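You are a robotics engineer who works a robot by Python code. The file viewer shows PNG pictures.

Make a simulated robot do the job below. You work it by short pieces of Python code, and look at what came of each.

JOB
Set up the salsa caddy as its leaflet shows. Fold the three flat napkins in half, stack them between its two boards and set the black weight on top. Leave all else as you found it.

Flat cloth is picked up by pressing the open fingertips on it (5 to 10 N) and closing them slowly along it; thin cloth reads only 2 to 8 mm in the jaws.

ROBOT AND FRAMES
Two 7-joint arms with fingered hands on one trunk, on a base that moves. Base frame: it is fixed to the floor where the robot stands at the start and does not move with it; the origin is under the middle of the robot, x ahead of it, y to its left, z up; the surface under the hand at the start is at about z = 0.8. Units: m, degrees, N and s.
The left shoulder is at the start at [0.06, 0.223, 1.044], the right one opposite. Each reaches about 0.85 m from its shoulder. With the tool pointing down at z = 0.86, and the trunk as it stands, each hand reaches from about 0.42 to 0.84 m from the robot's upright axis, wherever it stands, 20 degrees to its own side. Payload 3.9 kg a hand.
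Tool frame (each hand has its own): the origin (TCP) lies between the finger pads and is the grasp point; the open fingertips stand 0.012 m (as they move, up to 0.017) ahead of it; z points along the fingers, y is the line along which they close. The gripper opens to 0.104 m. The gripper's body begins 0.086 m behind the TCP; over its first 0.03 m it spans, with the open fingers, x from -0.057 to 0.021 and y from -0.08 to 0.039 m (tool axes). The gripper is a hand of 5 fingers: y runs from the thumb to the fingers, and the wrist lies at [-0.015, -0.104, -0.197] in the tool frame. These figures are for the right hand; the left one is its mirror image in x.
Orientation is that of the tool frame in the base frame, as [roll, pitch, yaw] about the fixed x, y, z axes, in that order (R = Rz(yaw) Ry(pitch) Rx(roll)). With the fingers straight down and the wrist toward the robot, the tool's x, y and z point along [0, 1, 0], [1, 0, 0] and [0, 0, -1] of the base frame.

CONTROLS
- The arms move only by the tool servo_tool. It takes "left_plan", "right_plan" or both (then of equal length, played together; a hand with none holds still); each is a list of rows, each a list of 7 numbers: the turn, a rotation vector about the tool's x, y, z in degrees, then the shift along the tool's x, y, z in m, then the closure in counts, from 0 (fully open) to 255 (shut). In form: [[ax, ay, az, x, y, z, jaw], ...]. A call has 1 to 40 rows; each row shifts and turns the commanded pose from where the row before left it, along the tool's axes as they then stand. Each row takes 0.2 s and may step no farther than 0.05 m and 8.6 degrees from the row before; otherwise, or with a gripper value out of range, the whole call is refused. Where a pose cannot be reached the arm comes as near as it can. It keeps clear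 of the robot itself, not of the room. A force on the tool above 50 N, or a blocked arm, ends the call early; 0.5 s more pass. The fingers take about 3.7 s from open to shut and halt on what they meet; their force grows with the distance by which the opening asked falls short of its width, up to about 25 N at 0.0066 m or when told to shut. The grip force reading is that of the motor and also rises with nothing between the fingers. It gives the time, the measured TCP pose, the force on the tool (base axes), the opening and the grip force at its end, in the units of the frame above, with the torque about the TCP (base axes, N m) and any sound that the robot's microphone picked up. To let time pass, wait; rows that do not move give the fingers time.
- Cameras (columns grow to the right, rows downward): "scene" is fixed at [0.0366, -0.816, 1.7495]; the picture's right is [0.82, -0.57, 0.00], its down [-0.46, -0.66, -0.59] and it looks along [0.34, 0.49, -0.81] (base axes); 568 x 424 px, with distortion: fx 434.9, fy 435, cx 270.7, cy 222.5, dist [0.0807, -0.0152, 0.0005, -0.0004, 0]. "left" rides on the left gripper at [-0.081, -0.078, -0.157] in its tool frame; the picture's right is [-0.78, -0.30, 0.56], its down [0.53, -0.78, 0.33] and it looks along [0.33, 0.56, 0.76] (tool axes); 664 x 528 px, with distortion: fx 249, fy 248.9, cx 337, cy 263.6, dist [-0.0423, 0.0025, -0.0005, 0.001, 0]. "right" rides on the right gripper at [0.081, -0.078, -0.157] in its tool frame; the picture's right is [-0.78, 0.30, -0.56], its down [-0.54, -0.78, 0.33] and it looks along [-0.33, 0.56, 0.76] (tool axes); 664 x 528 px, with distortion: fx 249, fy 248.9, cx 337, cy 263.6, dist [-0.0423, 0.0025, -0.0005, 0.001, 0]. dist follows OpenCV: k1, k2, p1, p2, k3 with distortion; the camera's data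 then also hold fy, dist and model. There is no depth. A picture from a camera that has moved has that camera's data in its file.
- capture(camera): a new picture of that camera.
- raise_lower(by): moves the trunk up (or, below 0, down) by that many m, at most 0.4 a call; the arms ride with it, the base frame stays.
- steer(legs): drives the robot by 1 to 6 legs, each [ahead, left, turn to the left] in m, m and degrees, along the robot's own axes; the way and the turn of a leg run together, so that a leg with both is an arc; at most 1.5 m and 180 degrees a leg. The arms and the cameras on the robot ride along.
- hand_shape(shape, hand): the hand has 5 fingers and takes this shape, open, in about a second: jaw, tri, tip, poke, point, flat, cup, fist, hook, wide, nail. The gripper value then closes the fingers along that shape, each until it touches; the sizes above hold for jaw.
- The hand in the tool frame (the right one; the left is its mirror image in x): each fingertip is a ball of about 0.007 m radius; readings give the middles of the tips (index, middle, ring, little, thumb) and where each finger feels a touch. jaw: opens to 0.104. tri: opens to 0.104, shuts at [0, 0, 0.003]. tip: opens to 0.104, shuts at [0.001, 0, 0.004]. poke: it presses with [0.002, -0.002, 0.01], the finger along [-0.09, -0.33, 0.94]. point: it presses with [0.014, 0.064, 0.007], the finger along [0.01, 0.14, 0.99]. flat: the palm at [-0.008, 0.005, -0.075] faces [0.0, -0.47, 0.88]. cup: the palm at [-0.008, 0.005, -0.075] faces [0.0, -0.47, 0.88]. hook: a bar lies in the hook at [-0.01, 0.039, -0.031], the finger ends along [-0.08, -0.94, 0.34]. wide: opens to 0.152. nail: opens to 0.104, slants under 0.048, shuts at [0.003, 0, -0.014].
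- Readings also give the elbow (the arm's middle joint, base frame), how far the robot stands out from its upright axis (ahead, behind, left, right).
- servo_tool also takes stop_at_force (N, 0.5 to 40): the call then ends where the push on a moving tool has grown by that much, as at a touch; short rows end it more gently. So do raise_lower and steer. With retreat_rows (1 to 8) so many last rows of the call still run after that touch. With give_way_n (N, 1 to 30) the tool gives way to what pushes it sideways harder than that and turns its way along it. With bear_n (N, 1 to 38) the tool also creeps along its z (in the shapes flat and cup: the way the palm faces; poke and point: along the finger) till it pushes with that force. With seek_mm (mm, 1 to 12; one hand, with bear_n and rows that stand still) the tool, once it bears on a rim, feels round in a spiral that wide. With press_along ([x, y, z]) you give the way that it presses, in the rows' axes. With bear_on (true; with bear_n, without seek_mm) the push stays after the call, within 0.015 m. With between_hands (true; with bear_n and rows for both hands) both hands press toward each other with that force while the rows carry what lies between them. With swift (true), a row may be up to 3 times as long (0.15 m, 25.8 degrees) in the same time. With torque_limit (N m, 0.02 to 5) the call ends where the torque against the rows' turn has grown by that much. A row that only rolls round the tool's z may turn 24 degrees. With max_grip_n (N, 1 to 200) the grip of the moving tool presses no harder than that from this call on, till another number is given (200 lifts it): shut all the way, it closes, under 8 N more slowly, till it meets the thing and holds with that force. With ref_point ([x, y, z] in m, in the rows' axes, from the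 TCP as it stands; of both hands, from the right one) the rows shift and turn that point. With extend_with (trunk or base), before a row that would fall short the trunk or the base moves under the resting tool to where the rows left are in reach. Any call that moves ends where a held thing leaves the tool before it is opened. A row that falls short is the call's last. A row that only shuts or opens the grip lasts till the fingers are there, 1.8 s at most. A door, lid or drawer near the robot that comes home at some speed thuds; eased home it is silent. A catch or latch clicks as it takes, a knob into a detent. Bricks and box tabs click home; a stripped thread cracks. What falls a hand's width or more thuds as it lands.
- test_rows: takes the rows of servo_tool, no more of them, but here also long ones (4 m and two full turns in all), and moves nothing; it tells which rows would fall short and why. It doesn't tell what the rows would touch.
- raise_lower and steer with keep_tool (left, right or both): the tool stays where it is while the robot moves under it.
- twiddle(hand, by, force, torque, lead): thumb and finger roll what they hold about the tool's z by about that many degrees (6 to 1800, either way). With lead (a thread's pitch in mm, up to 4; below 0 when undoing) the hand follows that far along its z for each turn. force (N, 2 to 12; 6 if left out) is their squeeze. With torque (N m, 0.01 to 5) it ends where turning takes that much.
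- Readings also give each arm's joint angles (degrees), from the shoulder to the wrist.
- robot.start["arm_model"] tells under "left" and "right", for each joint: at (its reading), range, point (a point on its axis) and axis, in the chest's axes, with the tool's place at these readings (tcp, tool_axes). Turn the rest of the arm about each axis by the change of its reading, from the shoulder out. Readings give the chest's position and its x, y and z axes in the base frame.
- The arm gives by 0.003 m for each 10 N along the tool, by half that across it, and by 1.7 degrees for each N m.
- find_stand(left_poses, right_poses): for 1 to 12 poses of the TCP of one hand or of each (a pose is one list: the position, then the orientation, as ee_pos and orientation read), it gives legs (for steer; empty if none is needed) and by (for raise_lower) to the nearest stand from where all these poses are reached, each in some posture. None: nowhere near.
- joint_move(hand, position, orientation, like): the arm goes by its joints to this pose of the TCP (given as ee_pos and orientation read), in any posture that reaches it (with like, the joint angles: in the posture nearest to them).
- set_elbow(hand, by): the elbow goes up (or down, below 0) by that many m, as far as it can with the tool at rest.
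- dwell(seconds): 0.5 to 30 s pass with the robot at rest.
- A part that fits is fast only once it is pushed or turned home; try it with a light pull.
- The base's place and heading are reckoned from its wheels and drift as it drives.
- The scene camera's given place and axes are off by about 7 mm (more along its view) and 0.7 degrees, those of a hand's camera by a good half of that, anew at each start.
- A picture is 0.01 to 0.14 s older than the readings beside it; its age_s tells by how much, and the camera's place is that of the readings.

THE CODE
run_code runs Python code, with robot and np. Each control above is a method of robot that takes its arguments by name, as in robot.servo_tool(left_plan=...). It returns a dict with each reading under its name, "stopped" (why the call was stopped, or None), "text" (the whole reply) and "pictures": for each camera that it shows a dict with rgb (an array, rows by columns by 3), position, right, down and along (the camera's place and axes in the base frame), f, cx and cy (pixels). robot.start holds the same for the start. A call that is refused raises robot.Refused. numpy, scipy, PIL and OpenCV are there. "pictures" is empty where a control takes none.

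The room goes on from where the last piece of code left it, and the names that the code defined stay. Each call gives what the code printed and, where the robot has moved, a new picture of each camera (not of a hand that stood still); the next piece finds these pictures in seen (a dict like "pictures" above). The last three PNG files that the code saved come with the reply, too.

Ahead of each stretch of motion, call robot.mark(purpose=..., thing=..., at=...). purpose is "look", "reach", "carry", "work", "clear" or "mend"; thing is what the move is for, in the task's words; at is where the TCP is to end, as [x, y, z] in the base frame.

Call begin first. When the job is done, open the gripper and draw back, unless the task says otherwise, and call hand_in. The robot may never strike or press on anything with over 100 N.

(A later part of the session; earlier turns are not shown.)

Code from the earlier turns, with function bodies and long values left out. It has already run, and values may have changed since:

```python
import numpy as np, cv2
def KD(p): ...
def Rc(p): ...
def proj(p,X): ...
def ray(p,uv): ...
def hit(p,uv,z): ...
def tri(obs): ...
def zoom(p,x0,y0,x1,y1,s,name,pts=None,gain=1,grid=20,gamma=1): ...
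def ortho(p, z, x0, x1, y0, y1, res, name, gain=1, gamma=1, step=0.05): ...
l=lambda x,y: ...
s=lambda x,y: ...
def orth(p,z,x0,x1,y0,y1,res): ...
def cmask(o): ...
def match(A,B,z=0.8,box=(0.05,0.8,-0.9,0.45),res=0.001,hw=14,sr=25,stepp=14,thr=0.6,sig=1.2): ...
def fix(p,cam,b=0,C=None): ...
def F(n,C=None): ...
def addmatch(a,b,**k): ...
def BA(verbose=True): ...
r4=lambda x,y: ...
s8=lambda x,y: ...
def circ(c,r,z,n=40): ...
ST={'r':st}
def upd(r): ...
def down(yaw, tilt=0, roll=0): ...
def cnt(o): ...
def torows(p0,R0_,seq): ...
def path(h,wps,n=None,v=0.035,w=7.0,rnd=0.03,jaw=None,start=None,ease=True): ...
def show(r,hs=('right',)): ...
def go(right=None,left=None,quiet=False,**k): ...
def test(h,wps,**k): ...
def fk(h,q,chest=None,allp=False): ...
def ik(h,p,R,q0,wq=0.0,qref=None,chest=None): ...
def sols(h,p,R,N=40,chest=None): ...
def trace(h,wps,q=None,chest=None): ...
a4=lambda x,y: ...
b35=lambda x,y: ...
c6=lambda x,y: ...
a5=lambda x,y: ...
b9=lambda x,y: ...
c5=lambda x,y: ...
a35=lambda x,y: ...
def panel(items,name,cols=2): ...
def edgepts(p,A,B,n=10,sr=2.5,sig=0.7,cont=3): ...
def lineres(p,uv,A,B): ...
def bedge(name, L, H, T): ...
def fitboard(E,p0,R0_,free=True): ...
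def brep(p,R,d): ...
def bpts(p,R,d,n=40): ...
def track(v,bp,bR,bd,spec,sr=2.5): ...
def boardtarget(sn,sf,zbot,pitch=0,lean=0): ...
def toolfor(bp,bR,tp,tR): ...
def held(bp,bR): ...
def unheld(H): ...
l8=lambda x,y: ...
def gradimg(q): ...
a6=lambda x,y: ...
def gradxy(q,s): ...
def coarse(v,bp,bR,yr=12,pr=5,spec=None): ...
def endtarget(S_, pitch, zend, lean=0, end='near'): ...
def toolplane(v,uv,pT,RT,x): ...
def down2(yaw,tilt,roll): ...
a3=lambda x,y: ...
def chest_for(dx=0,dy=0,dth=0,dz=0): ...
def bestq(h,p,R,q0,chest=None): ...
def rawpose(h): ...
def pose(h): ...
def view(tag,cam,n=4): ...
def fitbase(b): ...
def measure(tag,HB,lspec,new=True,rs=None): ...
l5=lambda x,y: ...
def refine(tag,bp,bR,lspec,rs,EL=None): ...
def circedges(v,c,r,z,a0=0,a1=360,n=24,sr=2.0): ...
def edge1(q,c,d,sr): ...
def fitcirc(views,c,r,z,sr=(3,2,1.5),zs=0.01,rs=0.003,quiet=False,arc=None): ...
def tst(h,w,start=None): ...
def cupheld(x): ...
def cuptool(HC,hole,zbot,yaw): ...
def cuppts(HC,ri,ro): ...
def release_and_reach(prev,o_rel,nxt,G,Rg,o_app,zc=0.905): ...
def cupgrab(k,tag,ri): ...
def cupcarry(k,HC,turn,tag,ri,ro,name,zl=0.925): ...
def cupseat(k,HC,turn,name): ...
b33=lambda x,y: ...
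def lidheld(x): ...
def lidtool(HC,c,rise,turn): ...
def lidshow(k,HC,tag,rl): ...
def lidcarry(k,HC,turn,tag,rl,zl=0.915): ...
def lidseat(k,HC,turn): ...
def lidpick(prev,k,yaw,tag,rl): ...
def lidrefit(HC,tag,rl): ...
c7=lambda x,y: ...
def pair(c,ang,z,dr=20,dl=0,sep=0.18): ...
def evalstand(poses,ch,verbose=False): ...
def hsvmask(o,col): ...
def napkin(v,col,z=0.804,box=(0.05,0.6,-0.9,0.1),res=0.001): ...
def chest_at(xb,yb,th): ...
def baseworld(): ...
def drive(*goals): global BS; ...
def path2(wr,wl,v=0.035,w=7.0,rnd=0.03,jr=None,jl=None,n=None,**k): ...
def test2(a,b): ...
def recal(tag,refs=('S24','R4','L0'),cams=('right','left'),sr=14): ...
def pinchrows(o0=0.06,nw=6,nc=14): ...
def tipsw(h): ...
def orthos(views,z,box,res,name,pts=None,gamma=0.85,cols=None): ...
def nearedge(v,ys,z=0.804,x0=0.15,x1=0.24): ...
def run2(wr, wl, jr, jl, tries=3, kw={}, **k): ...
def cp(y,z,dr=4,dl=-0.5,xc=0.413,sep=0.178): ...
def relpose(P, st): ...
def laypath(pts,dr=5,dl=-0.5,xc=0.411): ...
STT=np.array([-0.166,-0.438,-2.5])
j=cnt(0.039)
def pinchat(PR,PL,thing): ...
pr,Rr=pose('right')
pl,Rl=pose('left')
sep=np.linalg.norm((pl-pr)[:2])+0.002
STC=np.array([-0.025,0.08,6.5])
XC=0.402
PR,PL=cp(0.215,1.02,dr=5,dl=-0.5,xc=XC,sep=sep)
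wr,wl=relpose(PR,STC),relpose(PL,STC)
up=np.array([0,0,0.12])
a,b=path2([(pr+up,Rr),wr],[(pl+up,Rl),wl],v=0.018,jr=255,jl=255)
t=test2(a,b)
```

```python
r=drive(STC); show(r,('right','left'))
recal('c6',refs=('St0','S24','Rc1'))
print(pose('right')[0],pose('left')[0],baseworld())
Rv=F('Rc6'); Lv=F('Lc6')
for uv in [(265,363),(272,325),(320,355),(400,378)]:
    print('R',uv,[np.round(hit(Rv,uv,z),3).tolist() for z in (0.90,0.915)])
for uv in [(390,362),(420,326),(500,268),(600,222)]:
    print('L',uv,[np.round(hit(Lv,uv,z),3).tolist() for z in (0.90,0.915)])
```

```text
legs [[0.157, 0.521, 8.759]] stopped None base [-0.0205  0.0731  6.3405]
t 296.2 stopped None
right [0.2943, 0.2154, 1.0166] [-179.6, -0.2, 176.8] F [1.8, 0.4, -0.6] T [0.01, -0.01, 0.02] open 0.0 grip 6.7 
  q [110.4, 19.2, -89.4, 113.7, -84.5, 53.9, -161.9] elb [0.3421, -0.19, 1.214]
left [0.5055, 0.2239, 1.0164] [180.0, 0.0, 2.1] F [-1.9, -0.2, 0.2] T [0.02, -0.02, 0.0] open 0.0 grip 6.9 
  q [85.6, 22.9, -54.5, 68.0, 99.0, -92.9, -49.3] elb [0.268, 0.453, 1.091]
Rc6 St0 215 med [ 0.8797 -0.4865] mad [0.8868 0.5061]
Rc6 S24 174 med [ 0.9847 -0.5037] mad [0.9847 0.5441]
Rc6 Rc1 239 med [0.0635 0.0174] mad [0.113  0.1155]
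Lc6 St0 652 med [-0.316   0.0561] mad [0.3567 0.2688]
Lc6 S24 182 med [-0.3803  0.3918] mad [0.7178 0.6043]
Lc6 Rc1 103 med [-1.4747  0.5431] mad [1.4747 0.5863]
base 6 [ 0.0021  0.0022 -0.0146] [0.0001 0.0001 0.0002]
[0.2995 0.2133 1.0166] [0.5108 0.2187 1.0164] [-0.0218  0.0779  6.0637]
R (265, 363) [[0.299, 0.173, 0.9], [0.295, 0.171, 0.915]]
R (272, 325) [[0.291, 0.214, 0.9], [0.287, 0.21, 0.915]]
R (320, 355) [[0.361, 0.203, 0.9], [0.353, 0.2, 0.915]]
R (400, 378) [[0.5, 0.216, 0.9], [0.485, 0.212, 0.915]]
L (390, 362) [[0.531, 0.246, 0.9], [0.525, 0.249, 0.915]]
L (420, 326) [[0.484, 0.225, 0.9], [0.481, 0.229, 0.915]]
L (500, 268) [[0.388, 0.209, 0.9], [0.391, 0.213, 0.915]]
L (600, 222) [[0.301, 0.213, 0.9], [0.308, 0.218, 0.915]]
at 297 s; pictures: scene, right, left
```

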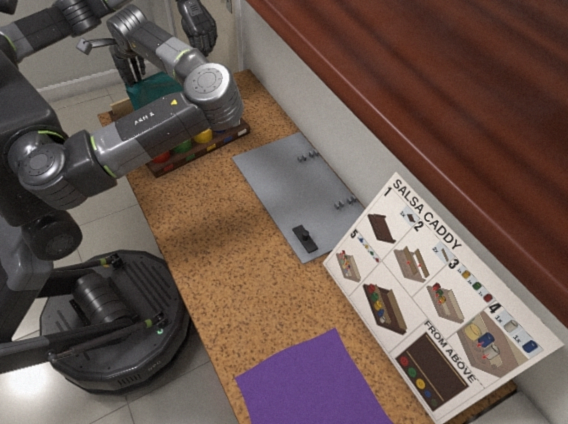

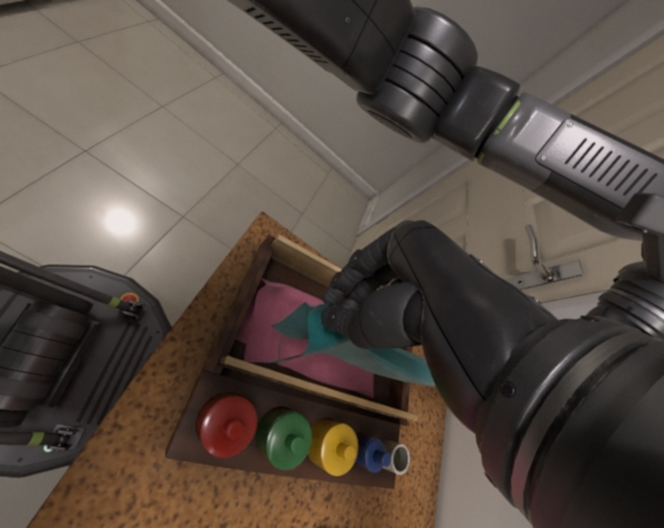

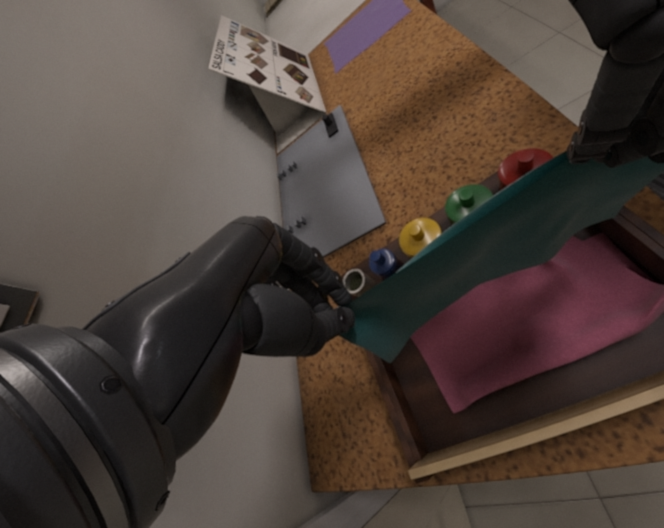

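```python
sep=0.2102
pts=[(0.222,0.995),(0.222,0.972),(0.188,0.954),(0.188,0.935),(0.215,0.915),(0.238,0.897),(0.265,0.868),(0.281,0.846),(0.287,0.837)]
wr,wl=laypath(pts,xc=0.399)
robot.mark(purpose='carry',thing='teal napkin',at=wr[-1][0].tolist())
a,b=path2(wr,wl,v=0.012,rnd=0.008,jr=255,jl=255); t=test2(a,b); print(len(a),t.split('\n')[0])
if t.startswith('every'):
    r=go(right=a,left=b)
    view('Rc7','right',3); view('Lc7','left',3)
    orthos(['Rc7','Lc7'],0.822,(0.23,0.60,0.10,0.40),0.0005,'a.png',pts=[pose('right')[0],pose('left')[0]])
```

```text
26 every row is in reach
t 302.9 stopped None
right [0.2884, 0.2859, 0.8367] [179.9, 0.0, 177.9] F [0.8, 0.3, -0.2] T [0.0, 0.01, 0.01] open 0.0 grip 6.6 
  q [91.1, 5.3, -103.5, 102.7, -112.1, 42.5, -154.3] elb [0.356, -0.11, 1.104]
left [0.4978, 0.2954, 0.837] [179.9, 0.0, 2.0] F [-0.6, -0.2, 0.8] T [0.01, -0.01, 0.0] open 0.0 grip 6.7 
  q [67.4, 31.1, -56.0, 67.6, 95.3, -82.6, -67.2] elb [0.219, 0.489, 1.006]
  | left joints allow a turn about the tool's z of: [70.0, -230.0]
  | right joints allow a turn about the tool's z of: [120.0, -10.0]
at 303 s; pictures: scene, right, left, a.png
```

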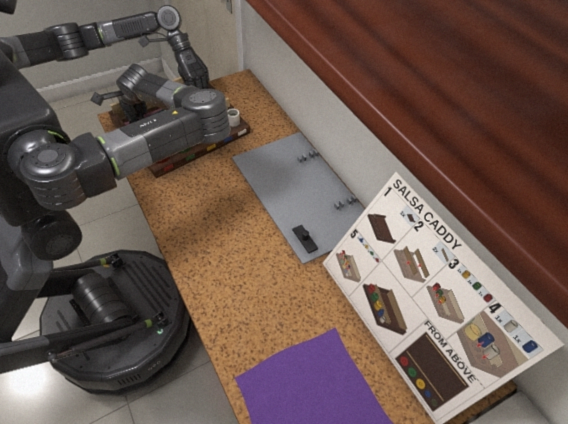

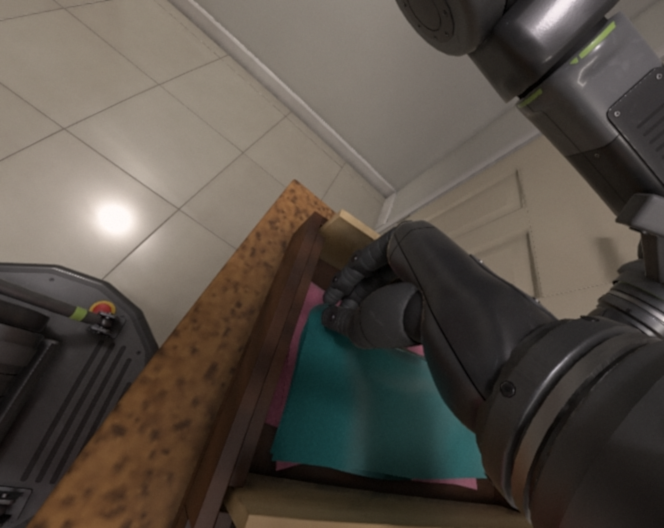

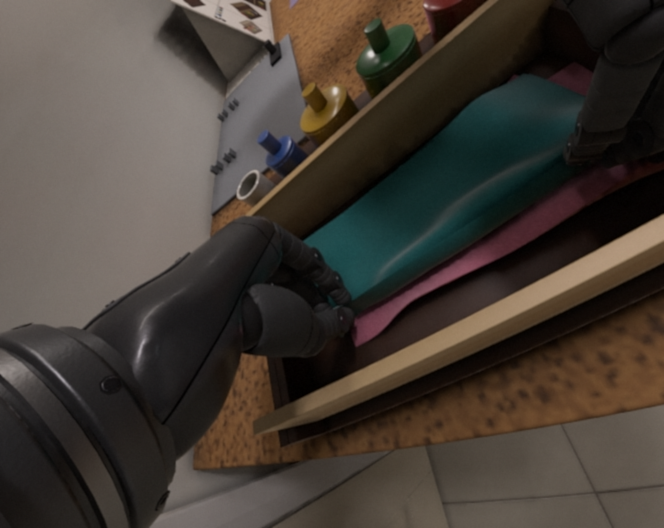

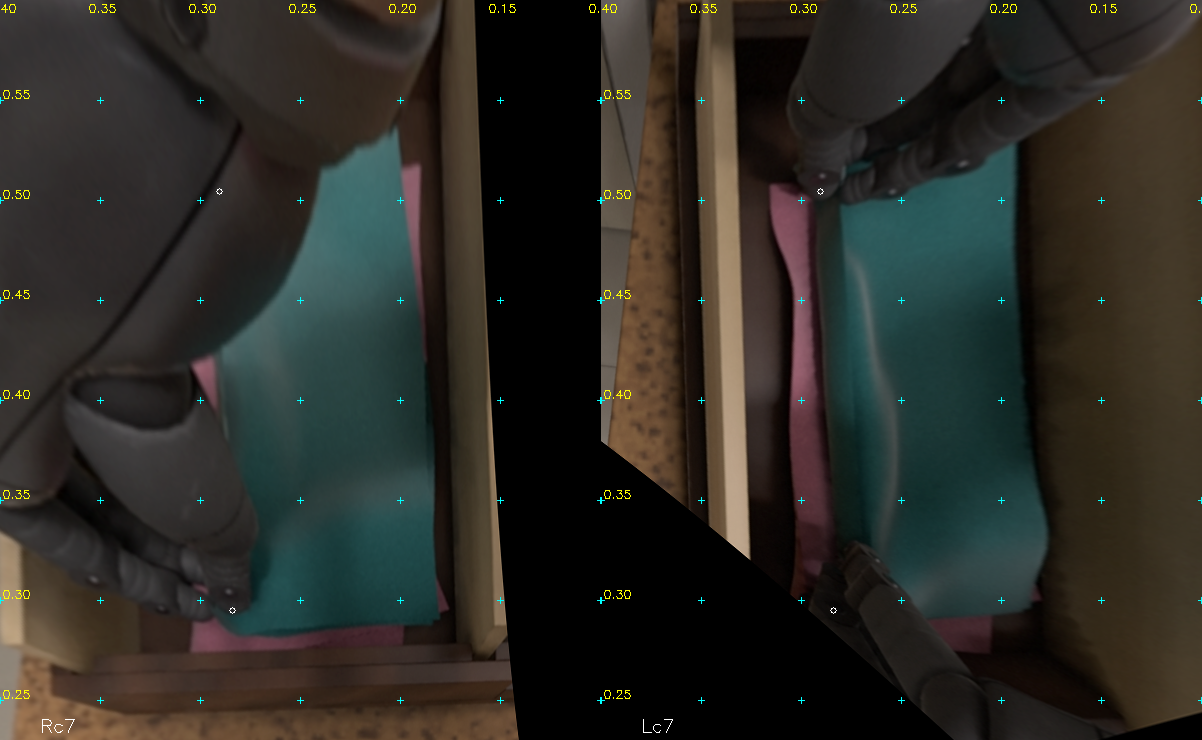

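```python
for v in ('Lt1','Lt2','Lt3'): napkin(v,'purple',box=(0.05,0.5,-0.9,-0.5))
orthos(['Lt3','Lt1'],0.804,(0.04,0.50,-0.95,-0.50),0.0008,'a.png')
# table legs at the right end
for v,uv in (('Rt1',(135,492)),('Rt3',(135,487))): print(v,hit(F(v),uv,0.0))
zoom(F('Rt3'),0,380,300,528,3.4,'b.png',gamma=0.7); zoom(F('Lt3'),380,0,600,160,4,'c.png',gamma=0.7)
```

```text
Lt1 purple centroid [ 0.2489 -0.676 ] side 0.24205784432651628 corners [[0.389, -0.578], [0.357, -0.811], [0.117, -0.781], [0.147, -0.544]]
Lt2 purple centroid [ 0.2486 -0.6638] side 0.22930329260610283 corners [[0.389, -0.576], [0.355, -0.799], [0.119, -0.767], [0.147, -0.543]]
Lt3 purple centroid [ 0.2489 -0.6769] side 0.24226225459200204 corners [[0.388, -0.579], [0.356, -0.813], [0.118, -0.782], [0.147, -0.545]]
Rt1 [ 0.1308 -0.7886  0.    ]
Rt3 [ 0.1294 -0.789   0.    ]
at 303 s; pictures: a.png, b.png, c.png
```

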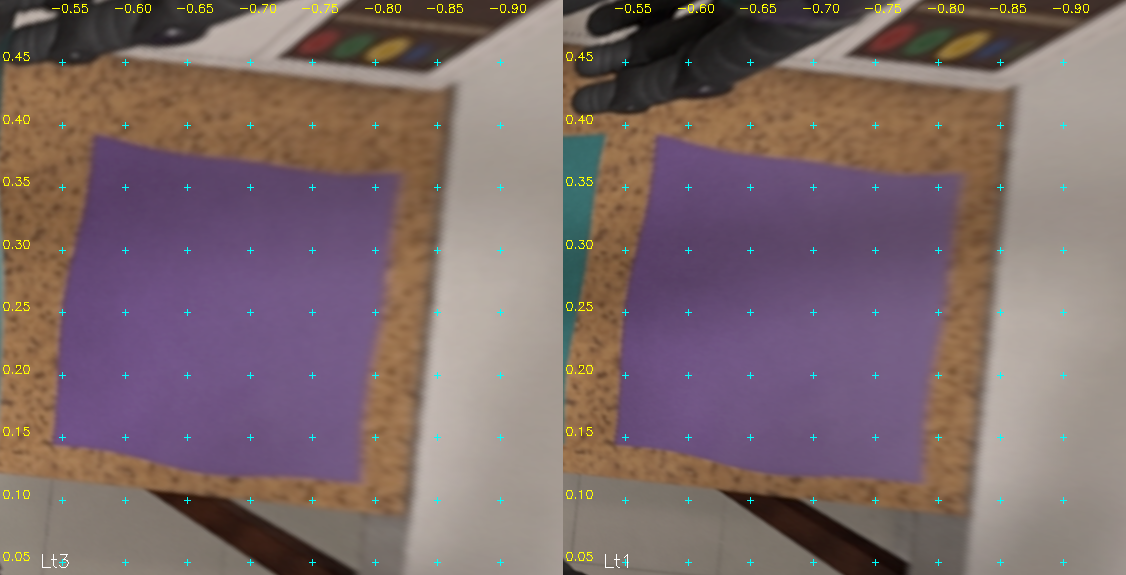

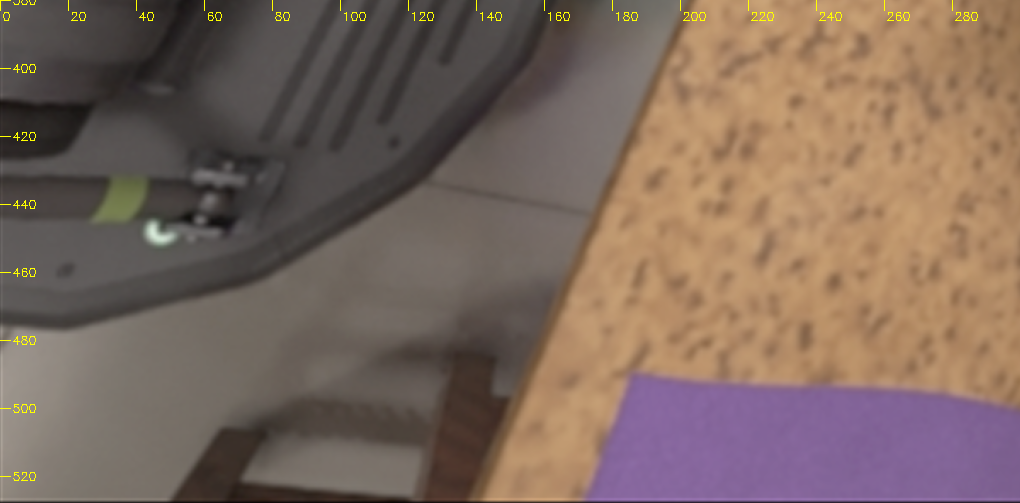

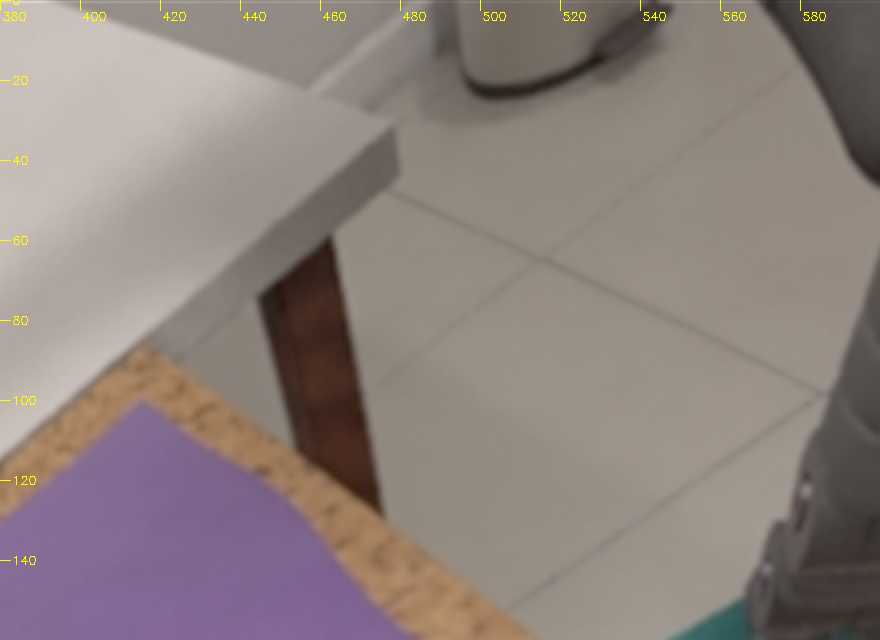

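```python
R3=F('Rt3'); L3=F('Lt3'); L1=F('Lt1'); R1=F('Rt1')
for uv in [(64,506),(78,507),(133,485),(146,485)]: print(uv,hit(R3,uv,0.0))
zoom(L1,380,0,600,160,4,'a.png',gamma=0.7); zoom(R1,0,380,300,528,3.4,'b.png',gamma=0.7)
for z in (0.80,0.81,0.82,0.85): print(z,hit(L3,(478,32),z),hit(L3,(415,86),z),hit(L3,(300,186),z))
# base outline
b=np.array([-0.1628,-0.4453])
for uv in [(20,477),(78,461),(124,434),(157,398),(170,345)]:
    print(uv,[ (np.round(hit(R3,uv,z)[:2]-b,3).tolist(),round(float(np.linalg.norm(hit(R3,uv,z)[:2]-b)),3)) for z in (0.05,0.15,0.22)])
print(ST['r']['stands out'],robot.start['stands out'])
```

```text
(64, 506) [-0.0377 -0.8392  0.    ]
(78, 507) [-0.0024 -0.8415  0.    ]
(133, 485) [ 0.1217 -0.7837  0.    ]
(146, 485) [ 0.1593 -0.7832  0.    ]
0.8 [-0.0661 -0.8171  0.8   ] [ 0.0867 -0.8299  0.8   ] [ 0.4308 -0.8631  0.8   ]
0.81 [-0.0558 -0.8033  0.81  ] [ 0.0929 -0.8158  0.81  ] [ 0.4277 -0.8481  0.81  ]
0.82 [-0.0456 -0.7895  0.82  ] [ 0.0991 -0.8016  0.82  ] [ 0.4246 -0.8331  0.82  ]
0.85 [-0.0148 -0.7482  0.85  ] [ 0.1175 -0.7592  0.85  ] [ 0.4154 -0.788   0.85  ]
(20, 477) [([0.004, -0.313], 0.313), ([0.025, -0.283], 0.285), ([0.04, -0.263], 0.266)]
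(78, 461) [([0.118, -0.268], 0.293), ([0.129, -0.242], 0.274), ([0.137, -0.224], 0.262)]
(124, 434) [([0.206, -0.189], 0.28), ([0.209, -0.17], 0.27), ([0.212, -0.157], 0.264)]
(157, 398) [([0.26, -0.076], 0.271), ([0.258, -0.067], 0.267), ([0.257, -0.061], 0.264)]
(170, 345) [([0.236, 0.1], 0.256), ([0.236, 0.094], 0.254), ([0.237, 0.089], 0.253)]
[0.62, 0.4, 0.46, 0.3] [0.59, 0.43, 0.59, 0.3]
at 303 s; pictures: a.png, b.png
```

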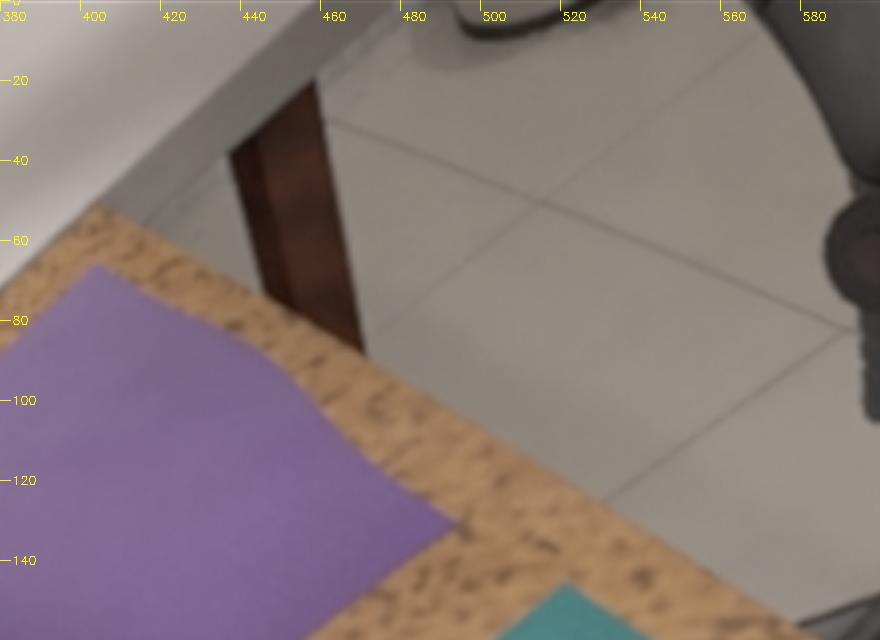

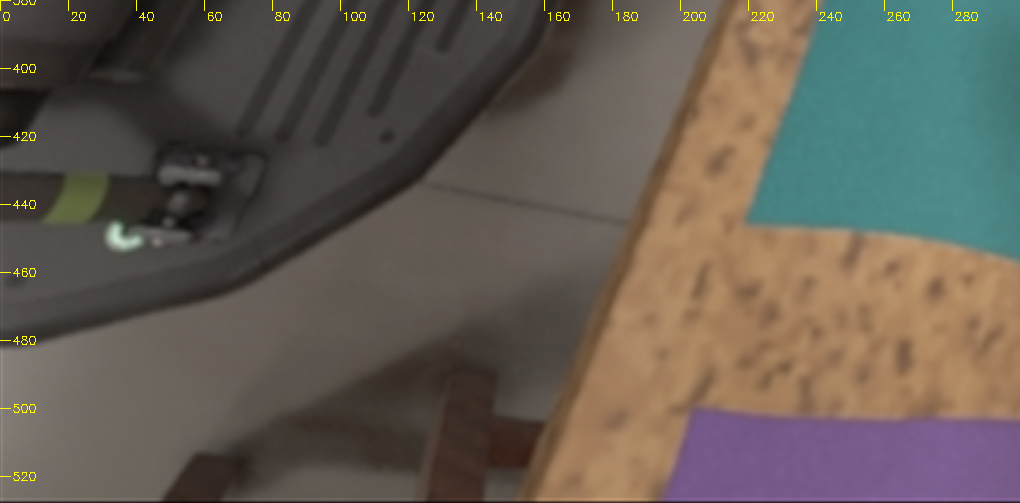

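```python
LEG=np.array([[-0.038,-0.839],[0.122,-0.784]]); CP=(0.2455,-0.6785)
QR=np.array([89.4,20.3,-107,115,-118.8,40.2,-154]); QL=np.array([67.4,21.6,-61,66.3,91.7,-76.2,-61.8])
res=[]
for an in (-10,5,20,35,50,65):
    c=LEG[0]+0.315*np.array([-np.cos(np.radians(an)),np.sin(np.radians(an))])
    for th in (-20,-10,0,10,20):
        out=[]
        for dr in (5,15):
            m=evalstand([pair(CP,-7.5,z,dr,-0.5,0.21) for z in (0.812,0.95)],chest_at(c[0],c[1],th)); out.append(m)
        print(an,np.round(c,3),th,out)
```

```text
-10 [-0.348 -0.894] -20 [[(-182, -13), (-174, 10)], [(-140, -13), (-126, 10)]]
-10 [-0.348 -0.894] -10 [[(-115, -73), (-123, -55)], [(-54, -73), (-54, -55)]]
-10 [-0.348 -0.894] 0 [[(-73, -140), (-80, -122)], [(-10, -140), (-9, -122)]]
-10 [-0.348 -0.894] 10 [[(-31, -211), (-37, -193)], [(13, -211), (9, -193)]]
-10 [-0.348 -0.894] 20 [[(3, -284), (1, -265)], [(26, -284), (19, -265)]]
5 [-0.352 -0.812] -20 [[(-145, -4), (-160, 20)], [(-84, -4), (-91, 20)]]
5 [-0.352 -0.812] -10 [[(-105, -69), (-119, -50)], [(-43, -69), (-48, -50)]]
5 [-0.352 -0.812] 0 [[(-65, -138), (-79, -120)], [(-2, -138), (-6, -120)]]
5 [-0.352 -0.812] 10 [[(-27, -211), (-40, -192)], [(16, -211), (8, -192)]]
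5 [-0.352 -0.812] 20 [[(3, -284), (-5, -264)], [(27, -284), (17, -264)]]
20 [-0.334 -0.731] -20 [[(-127, 26), (-152, 27)], [(-68, 26), (-81, 27)]]
20 [-0.334 -0.731] -10 [[(-90, -44), (-113, -25)], [(-29, -44), (-41, -25)]]
20 [-0.334 -0.731] 0 [[(-53, -115), (-76, -96)], [(4, -115), (-2, -96)]]
20 [-0.334 -0.731] 10 [[(-19, -188), (-42, -168)], [(20, -188), (8, -168)]]
20 [-0.334 -0.731] 20 [[(7, -266), (-12, -244)], [(27, -266), (16, -244)]]
35 [-0.296 -0.658] -20 [[(-104, 40), (-142, 30)], [(-48, 40), (-70, 30)]]
35 [-0.296 -0.658] -10 [[(-68, 0), (-105, 24)], [(-12, 0), (-32, 24)]]
35 [-0.296 -0.658] 0 [[(-34, -71), (-71, -52)], [(14, -71), (1, -52)]]
35 [-0.296 -0.658] 10 [[(-3, -144), (-41, -124)], [(22, -144), (8, -124)]]
35 [-0.296 -0.658] 20 [[(9, -223), (-19, -202)], [(22, -223), (14, -202)]]
50 [-0.24  -0.598] -20 [[(1, 46), (-127, 34)], [(-23, 46), (-57, 34)]]
50 [-0.24  -0.598] -10 [[(0, 33), (-93, 34)], [(11, 33), (-21, 34)]]
50 [-0.24  -0.598] 0 [[(-6, -6), (-63, 13)], [(19, -6), (2, 13)]]
50 [-0.24  -0.598] 10 [[(6, -81), (-40, -62)], [(16, -81), (8, -62)]]
50 [-0.24  -0.598] 20 [[(6, -168), (-26, -148)], [(9, -168), (4, -148)]]
65 [-0.171 -0.554] -20 [[(0, 49), (-108, 38)], [(9, 49), (-39, 38)]]
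65 [-0.171 -0.554] -10 [[(-2, 36), (-77, 36)], [(16, 36), (-7, 36)]]
65 [-0.171 -0.554] 0 [[(6, 20), (-51, 22)], [(9, 20), (4, 22)]]
65 [-0.171 -0.554] 10 [[(6, -5), (-39, 3)], [(2, -5), (-30, 3)]]
65 [-0.171 -0.554] 20 [[(-6, -103), (-80, -86)], [(-37, -103), (-95, -86)]]
at 303 s; pictures: none, as the robot has not moved
```

```python
def pair2(c,ang,z,dr,dl,sep,rr=0,rl=0):
    (p,_),(q,_)=pair(c,ang,z,dr,dl,sep); return (p,down(ang+90-dr,0,rr)),(q,down(ang-90+dl,0,rl))
for an in (45,52,60,68):
    c=LEG[0]+0.31*np.array([-np.cos(np.radians(an)),np.sin(np.radians(an))])
    for th in (-8,-3,2):
        out=[]
        for dr,rr in ((8,0),(8,-8),(12,0),(12,-6)):
            m=evalstand([pair2(CP,-7.5,0.812,dr,-0.5,0.21,rr),pair2(np.add(CP,[0.005,0.05]),-7.5,0.9,dr,-0.5,0.21,rr)],chest_at(c[0],c[1],th)); out.append(m)
        print(an,np.round(c,3),th,out)
```

```text
45 [-0.257 -0.62 ] -8 [[(-23, 29), (-31, 33)], [(15, 29), (6, 33)], [(-2, 29), (-3, 33)], [(18, 29), (12, 33)]]
45 [-0.257 -0.62 ] -3 [[(-7, -1), (-13, 27)], [(18, -1), (14, 27)], [(12, -1), (5, 27)], [(21, -1), (18, 27)]]
45 [-0.257 -0.62 ] 2 [[(8, -36), (1, -2)], [(20, -36), (19, -2)], [(16, -36), (11, -2)], [(23, -36), (22, -2)]]
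52 [-0.229 -0.595] -8 [[(-1, 31), (-18, 35)], [(16, 31), (16, 35)], [(10, 31), (3, 35)], [(19, 31), (18, 35)]]
52 [-0.229 -0.595] -3 [[(6, 21), (-1, 31)], [(19, 21), (18, 31)], [(14, 21), (10, 31)], [(21, 21), (21, 31)]]
52 [-0.229 -0.595] 2 [[(10, -3), (6, 21)], [(17, -3), (16, 21)], [(17, -3), (16, 21)], [(17, -3), (16, 21)]]
60 [-0.193 -0.571] -8 [[(5, 33), (-2, 40)], [(17, 33), (16, 40)], [(13, 33), (11, 40)], [(17, 33), (16, 40)]]
60 [-0.193 -0.571] -3 [[(9, 25), (7, 33)], [(13, 25), (12, 33)], [(16, 25), (15, 33)], [(13, 25), (12, 33)]]
60 [-0.193 -0.571] 2 [[(12, 15), (13, 26)], [(10, 15), (8, 26)], [(13, 15), (11, 26)], [(10, 15), (8, 26)]]
68 [-0.154 -0.552] -8 [[(9, 34), (10, 42)], [(9, 34), (7, 42)], [(13, 34), (11, 42)], [(9, 34), (7, 42)]]
68 [-0.154 -0.552] -3 [[(11, 27), (8, 35)], [(6, 27), (3, 35)], [(9, 27), (7, 35)], [(6, 27), (3, 35)]]
68 [-0.154 -0.552] 2 [[(7, 19), (4, 29)], [(2, 19), (-5, 29)], [(6, 19), (3, 29)], [(2, 19), (-5, 29)]]
at 303 s; pictures: none, as the robot has not moved
```

```python
S=F('St0')
print('leaflet top-left',tri([(S,(394.5,171.5)),(F('Lt3'),(160,163))]))
STP=np.array([-0.215,-0.585,-4.0]); print(np.linalg.norm(LEG-STP[:2],axis=1))
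pr,Rr=pose('right'); pl,Rl=pose('left')
for dr,rr in ((10,-4),(8,-6),(12,0)):
    seq=[pair2(np.add(CP,d),-7.5,z,dr,-0.5,0.21,rr) for d,z in (((-0.01,0.03),0.93),((0,0),0.86),((0,0),0.812),((0,0.02),0.87),((0.02,0.12),0.96))]
    wr=[(pr+[0,0,0.08],Rr)]+[relpose(s[0],STP) for s in seq]; wl=[(pl+[0,0,0.08],Rl)]+[relpose(s[1],STP) for s in seq]
    a,b=path2(wr,wl,v=0.035,jr=255,jl=255); print(dr,rr,len(a),test2(a,b).split('\n')[0][:300])
    print(evalstand(seq,chest_at(*STP),dr==10))
```

```text
leaflet top-left (array([ 0.4652, -0.5289,  1.166 ]), [array([-17.5,  28.3]), array([-81.3,  12.8])])
[0.3096 0.3914]
10 -4 22 every row is in reach
  R [ 126.   34. -124.  129.  -95.   28. -162.] [ 0.03 -1.    1.26]  L [ 85.  10. -71.  57. 101. -75. -51.] [ 0.16 -0.35  1.08]
  R [ 119.   36. -133.  126. -110.   21. -158.] [ 0.04 -1.01  1.23]  L [ 85.   3. -83.  46. 110. -66. -59.] [ 0.15 -0.39  1.07]
  R [ 108.   37. -130.  123. -122.   23. -154.] [ 0.05 -1.01  1.17]  L [ 82.   2. -88.  41. 114. -62. -65.] [ 0.15 -0.4   1.06]
  R [ 118.   33. -129.  126. -110.   23. -155.] [ 0.05 -1.    1.23]  L [ 83.   7. -77.  50. 105. -69. -58.] [ 0.15 -0.37  1.07]
  R [ 118.   21. -109.  115.  -91.   38. -160.] [ 0.08 -0.93  1.24]  L [ 87.  18. -67.  55. 104. -83. -58.] [ 0.15 -0.3   1.1 ]
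[(10, 33), (14, 26), (17, 25), (17, 30), (12, 32)]
8 -6 22 every row is in reach
[(11, 33), (14, 26), (17, 25), (17, 30), (11, 32)]
12 0 22 every row is in reach
[(6, 33), (8, 26), (14, 25), (12, 30), (11, 32)]
at 303 s; pictures: scene
```

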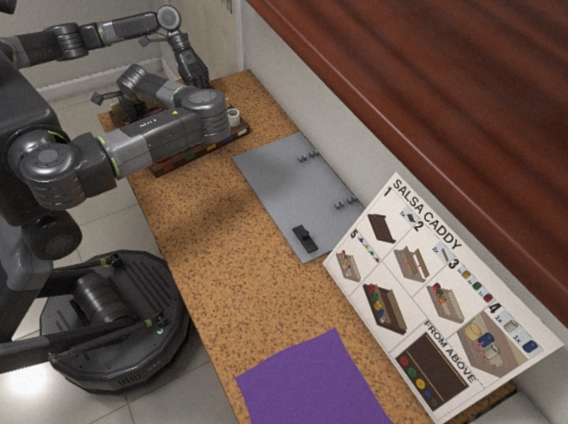

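```python
print('leaflet top-left',hit(S,(394.5,171.5),1.07))
pr,Rr=pose('right'); pl,Rl=pose('left')
robot.mark(purpose='clear',thing='teal napkin',at=(pr+[0,-0.005,0.085]).tolist())
j=cnt(0.022); pre=[[0,0,0,0,0,0,j]]
a,b=path2([(pr+[0,0,0.035],Rr),(pr+[0.004,-0.012,0.085],Rr)],[(pl+[0,0,0.035],Rl),(pl+[0.004,-0.012,0.085],Rl)],v=0.016,jr=j,jl=j)
r=go(right=pre+a,left=pre+b)
view('Rc8','right',3); view('Lc8','left',3)
orthos(['Rc8','Lc8'],0.824,(0.23,0.60,0.10,0.40),0.0005,'a.png')
```

```text
leaflet top-left [ 0.6182 -0.4461  1.07  ]
t 306.2 stopped None
right [0.2914, 0.2741, 0.922] [179.9, 0.1, 177.9] F [0.2, 0.3, -0.5] T [-0.01, 0.03, 0.01] open 0.0208 grip 0.1 
  q [99.7, 8.5, -96.3, 106.9, -100.4, 48.0, -157.3] elb [0.357, -0.128, 1.155]
left [0.502, 0.2832, 0.9219] [180.0, 0.0, 2.0] F [0.0, -0.2, 0.2] T [0.02, -0.02, 0.0] open 0.0229 grip 0.1 
  q [74.8, 29.9, -53.7, 69.6, 96.7, -89.3, -59.7] elb [0.236, 0.486, 1.04]
  | left joints allow a turn about the tool's z of: [60.0, -240.0]
  | right joints allow a turn about the tool's z of: [120.0, 0.0]
at 306 s; pictures: scene, right, left, a.png
```

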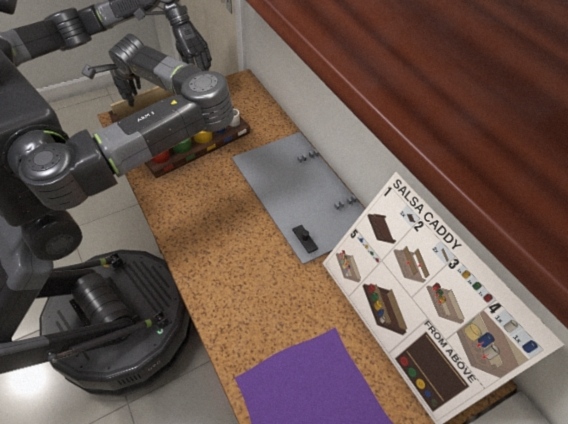

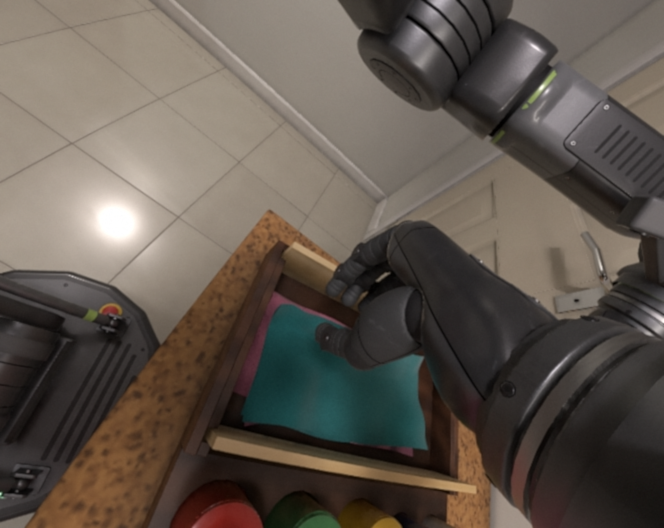

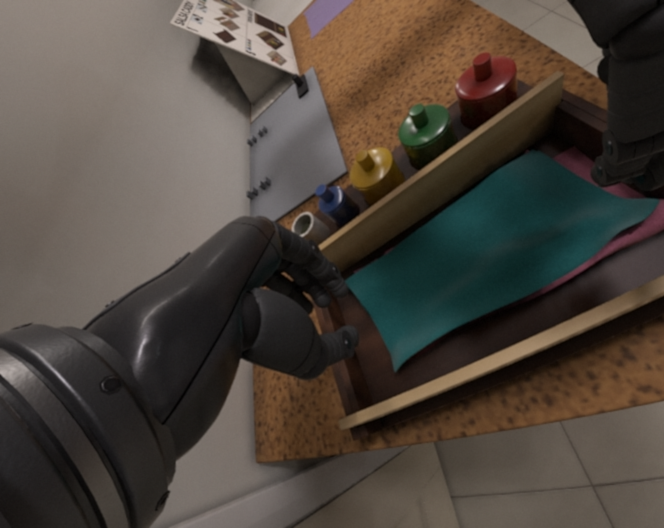

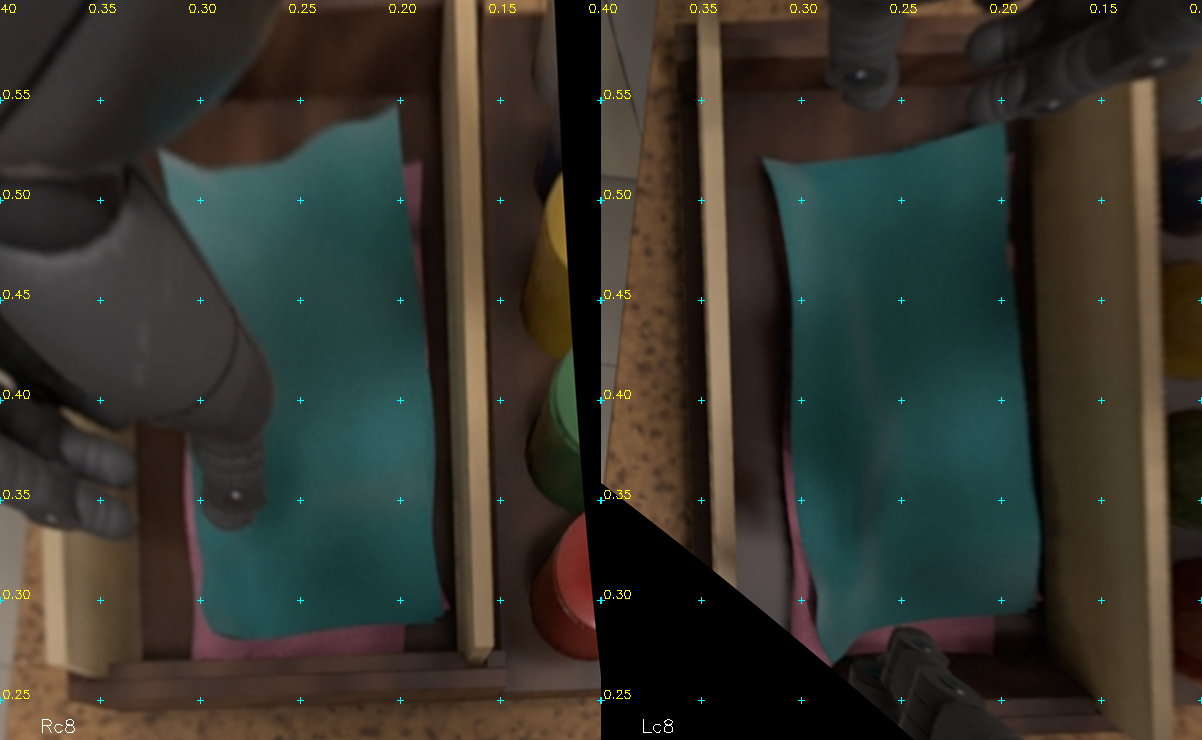

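```python
sep=0.21
PR,PL=pair2(np.add(CP,[-0.015,0.04]),-7.5,0.935,10,-0.5,sep,-3)
robot.mark(purpose='reach',thing='purple napkin',at=[0.141,-0.665,0.813])
wr,wl=relpose(PR,STP),relpose(PL,STP); print(wr[0],wl[0]); j=cnt(0.039)
a,b=path2([wr],[wl],v=0.03,jr=j,jl=j); t=test2(a,b); print(t.split('\n')[0])
if t.startswith('every'):
    r=go(right=a,left=b,quiet=True)
    if not r['stopped']:
        r=drive(STP); show(r,('right','left'))
        recal('u1',refs=('St0','Lt3','Rt3'))
        print(pose('right')[0],pose('left')[0],baseworld())
        PR,PL=pair2(CP,-7.5,0.812,10,-0.5,sep,-3)
        orthos(['Ru1','Lu1'],0.804,(0.07,0.43,-0.86,-0.50),0.0006,'a.png',pts=[PR[0],PL[0]])
```

```text
[0.3212 0.0984 0.935 ] [0.531  0.1078 0.935 ]
every row is in reach
legs [[-0.205, -0.66, -10.064]] stopped None base [-0.2122 -0.5843 -3.3363]
t 313.3 stopped None
right [0.1359, -0.6225, 0.9345] [179.8, 3.0, 164.0] F [0.1, 0.2, -0.3] T [0.0, 0.02, 0.0] open 0.0366 grip 0.0 
  q [104.0, 40.7, -99.0, 128.9, -98.4, 47.7, -164.6] elb [0.063, -1.021, 1.167]
left [0.345, -0.6439, 0.9349] [-179.9, 0.1, -6.2] F [-0.3, -0.1, 0.2] T [0.01, -0.05, 0.02] open 0.0394 grip 0.1 
  q [80.2, 9.2, -59.0, 60.4, 90.6, -82.1, -48.4] elb [0.153, -0.344, 1.057]
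Ru1 St0 728 med [ 0.4097 -0.3422] mad [0.5487 0.7113]
Ru1 Lt3 377 med [ 0.9521 -0.4159] mad [0.9521 0.4535]
Ru1 Rt3 769 med [-0.2814  0.0948] mad [0.3441 0.3156]
Lu1 St0 54 med [-0.0887 -0.17  ] mad [0.1326 0.1972]
Lu1 Lt3 88 med [-0.0367 -0.191 ] mad [0.1049 0.2365]
Lu1 Rt3 105 med [-1.1565  0.7552] mad [1.1565 0.7552]
base 7 [ 0.0039 -0.0006 -0.0148] [0.0001 0.0001 0.0002]
[ 0.1305 -0.6251  0.9345] [ 0.3393 -0.6496  0.9349] [-0.2105 -0.5871 -3.3507]
at 313 s; pictures: scene, right, left, a.png
```

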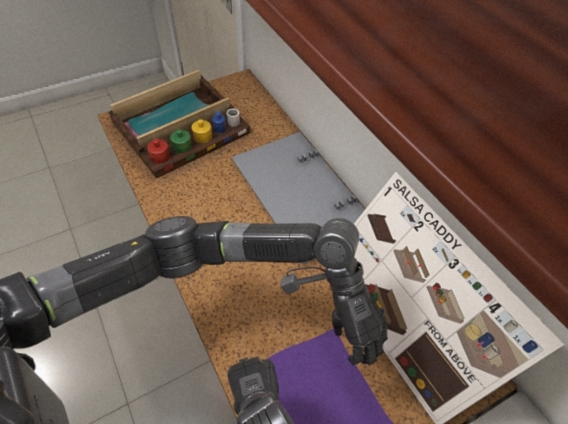

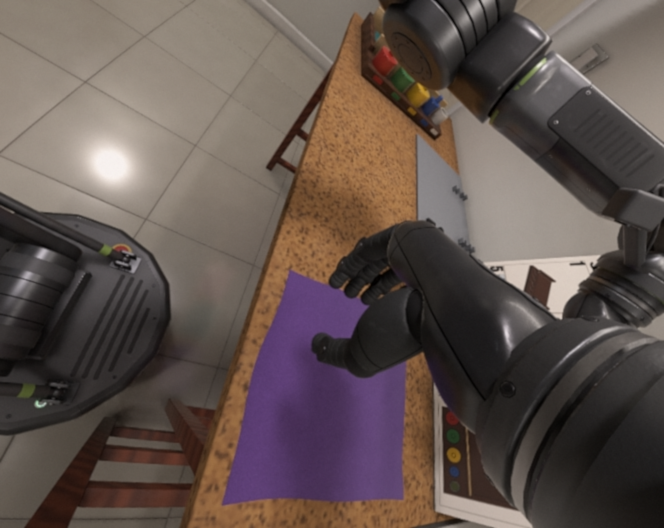

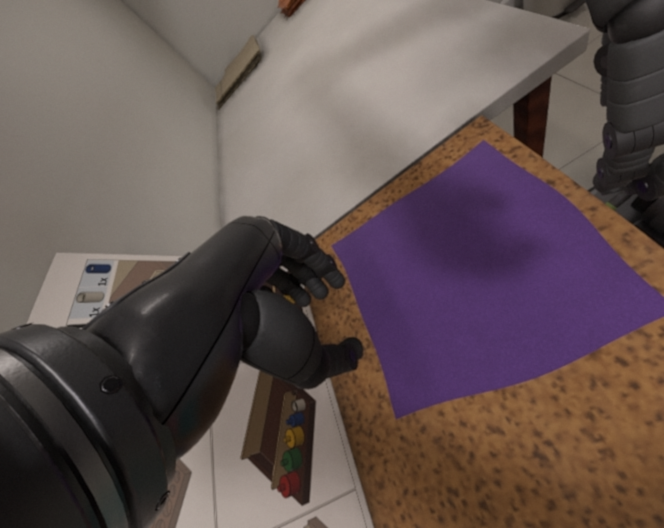

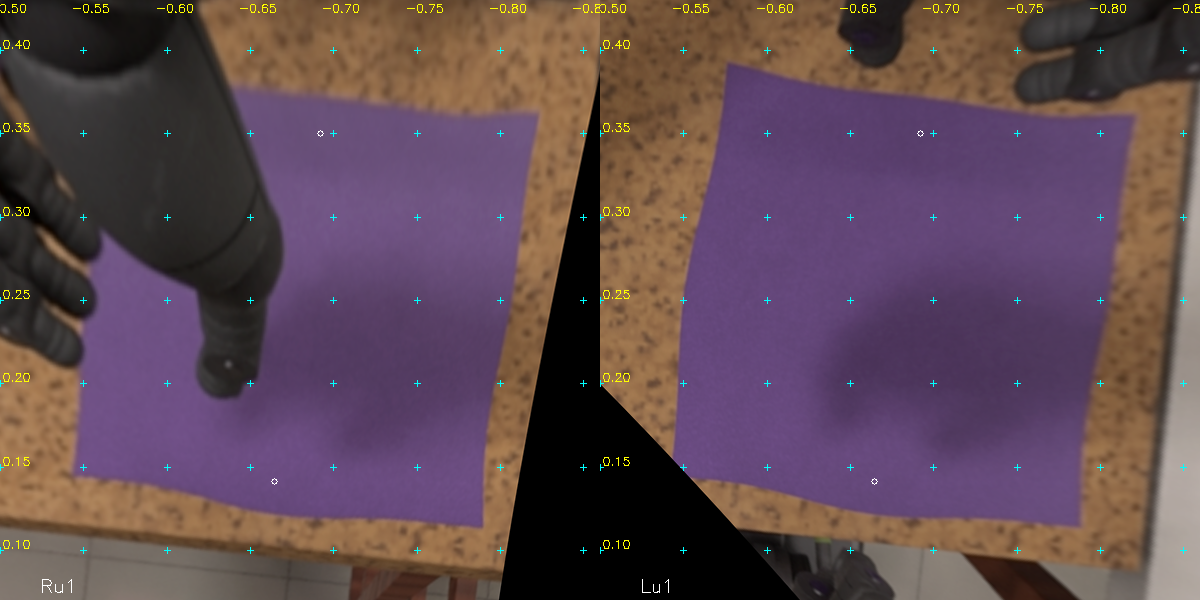

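```python
sep=0.209; PR,PL=pair2((0.2458,-0.681),-7.5,0.812,10,-0.5,sep,-2.5)
a,b=path2([(np.r_[PR[0][:2],0.85],PR[1]),PR],[(np.r_[PL[0][:2],0.85],PL[1]),PL],v=0.02,jr=j,jl=j); t=test2(a,b); print(t.split('\n')[0])
if t.startswith('every'):
    r=pinchat(PR,PL,'purple napkin')
    print(tipsw('right')); print(tipsw('left'))
    view('Ru2','right',3); view('Lu2','left',3)
    zoom(F('Ru2'),200,180,520,500,3,'a.png',gamma=0.7); zoom(F('Lu2'),250,100,664,500,2.4,'b.png',gamma=0.7); orthos(['Ru2','Lu2'],0.804,(0.07,0.43,-0.86,-0.50),0.0006,'c.png',pts=[pose('right')[0],pose('left')[0]])
```

```text
every row is in reach
[ 0.142  -0.6673  0.8166] [ 0.3494 -0.6948  0.8164]
t 320.3 stopped None
right [0.1491, -0.6626, 0.8116] [179.8, 2.7, 163.6] F [0.4, 2.2, 7.4] T [0.08, 0.02, 0.0] open 0.0047 grip 6.5 
  q [89.2, 45.8, -108.0, 123.4, -113.5, 37.3, -171.8] elb [0.045, -1.043, 1.098]
left [0.3559, -0.6884, 0.8119] [179.9, -0.1, -7.3] F [-0.4, 0.8, 5.1] T [0.08, -0.05, -0.01] open 0.0 grip 7.6 
  q [72.7, -1.8, -60.7, 41.3, 85.9, -72.6, -62.7] elb [0.138, -0.407, 1.014]
  | right_touch: [[0.0106, 0.0151, 0.0107], -, -, -, -]
  | left joints allow a turn about the tool's z of: [10.0, -150.0]
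  | right joints allow a turn about the tool's z of: [350.0, 0.0]
[[ 0.1406 -0.6504  0.808 ]
 [ 0.1545 -0.6683  0.8097]
 [ 0.17   -0.6699  0.8118]
 [ 0.1841 -0.6716  0.8266]
 [ 0.1413 -0.6674  0.8105]]
[[ 0.3429 -0.6967  0.8083]
 [ 0.3609 -0.6953  0.8076]
 [ 0.3772 -0.6986  0.8117]
 [ 0.3917 -0.7027  0.8236]
 [ 0.3501 -0.6816  0.8088]]
at 320 s; pictures: scene, right, left, a.png, b.png, c.png
```

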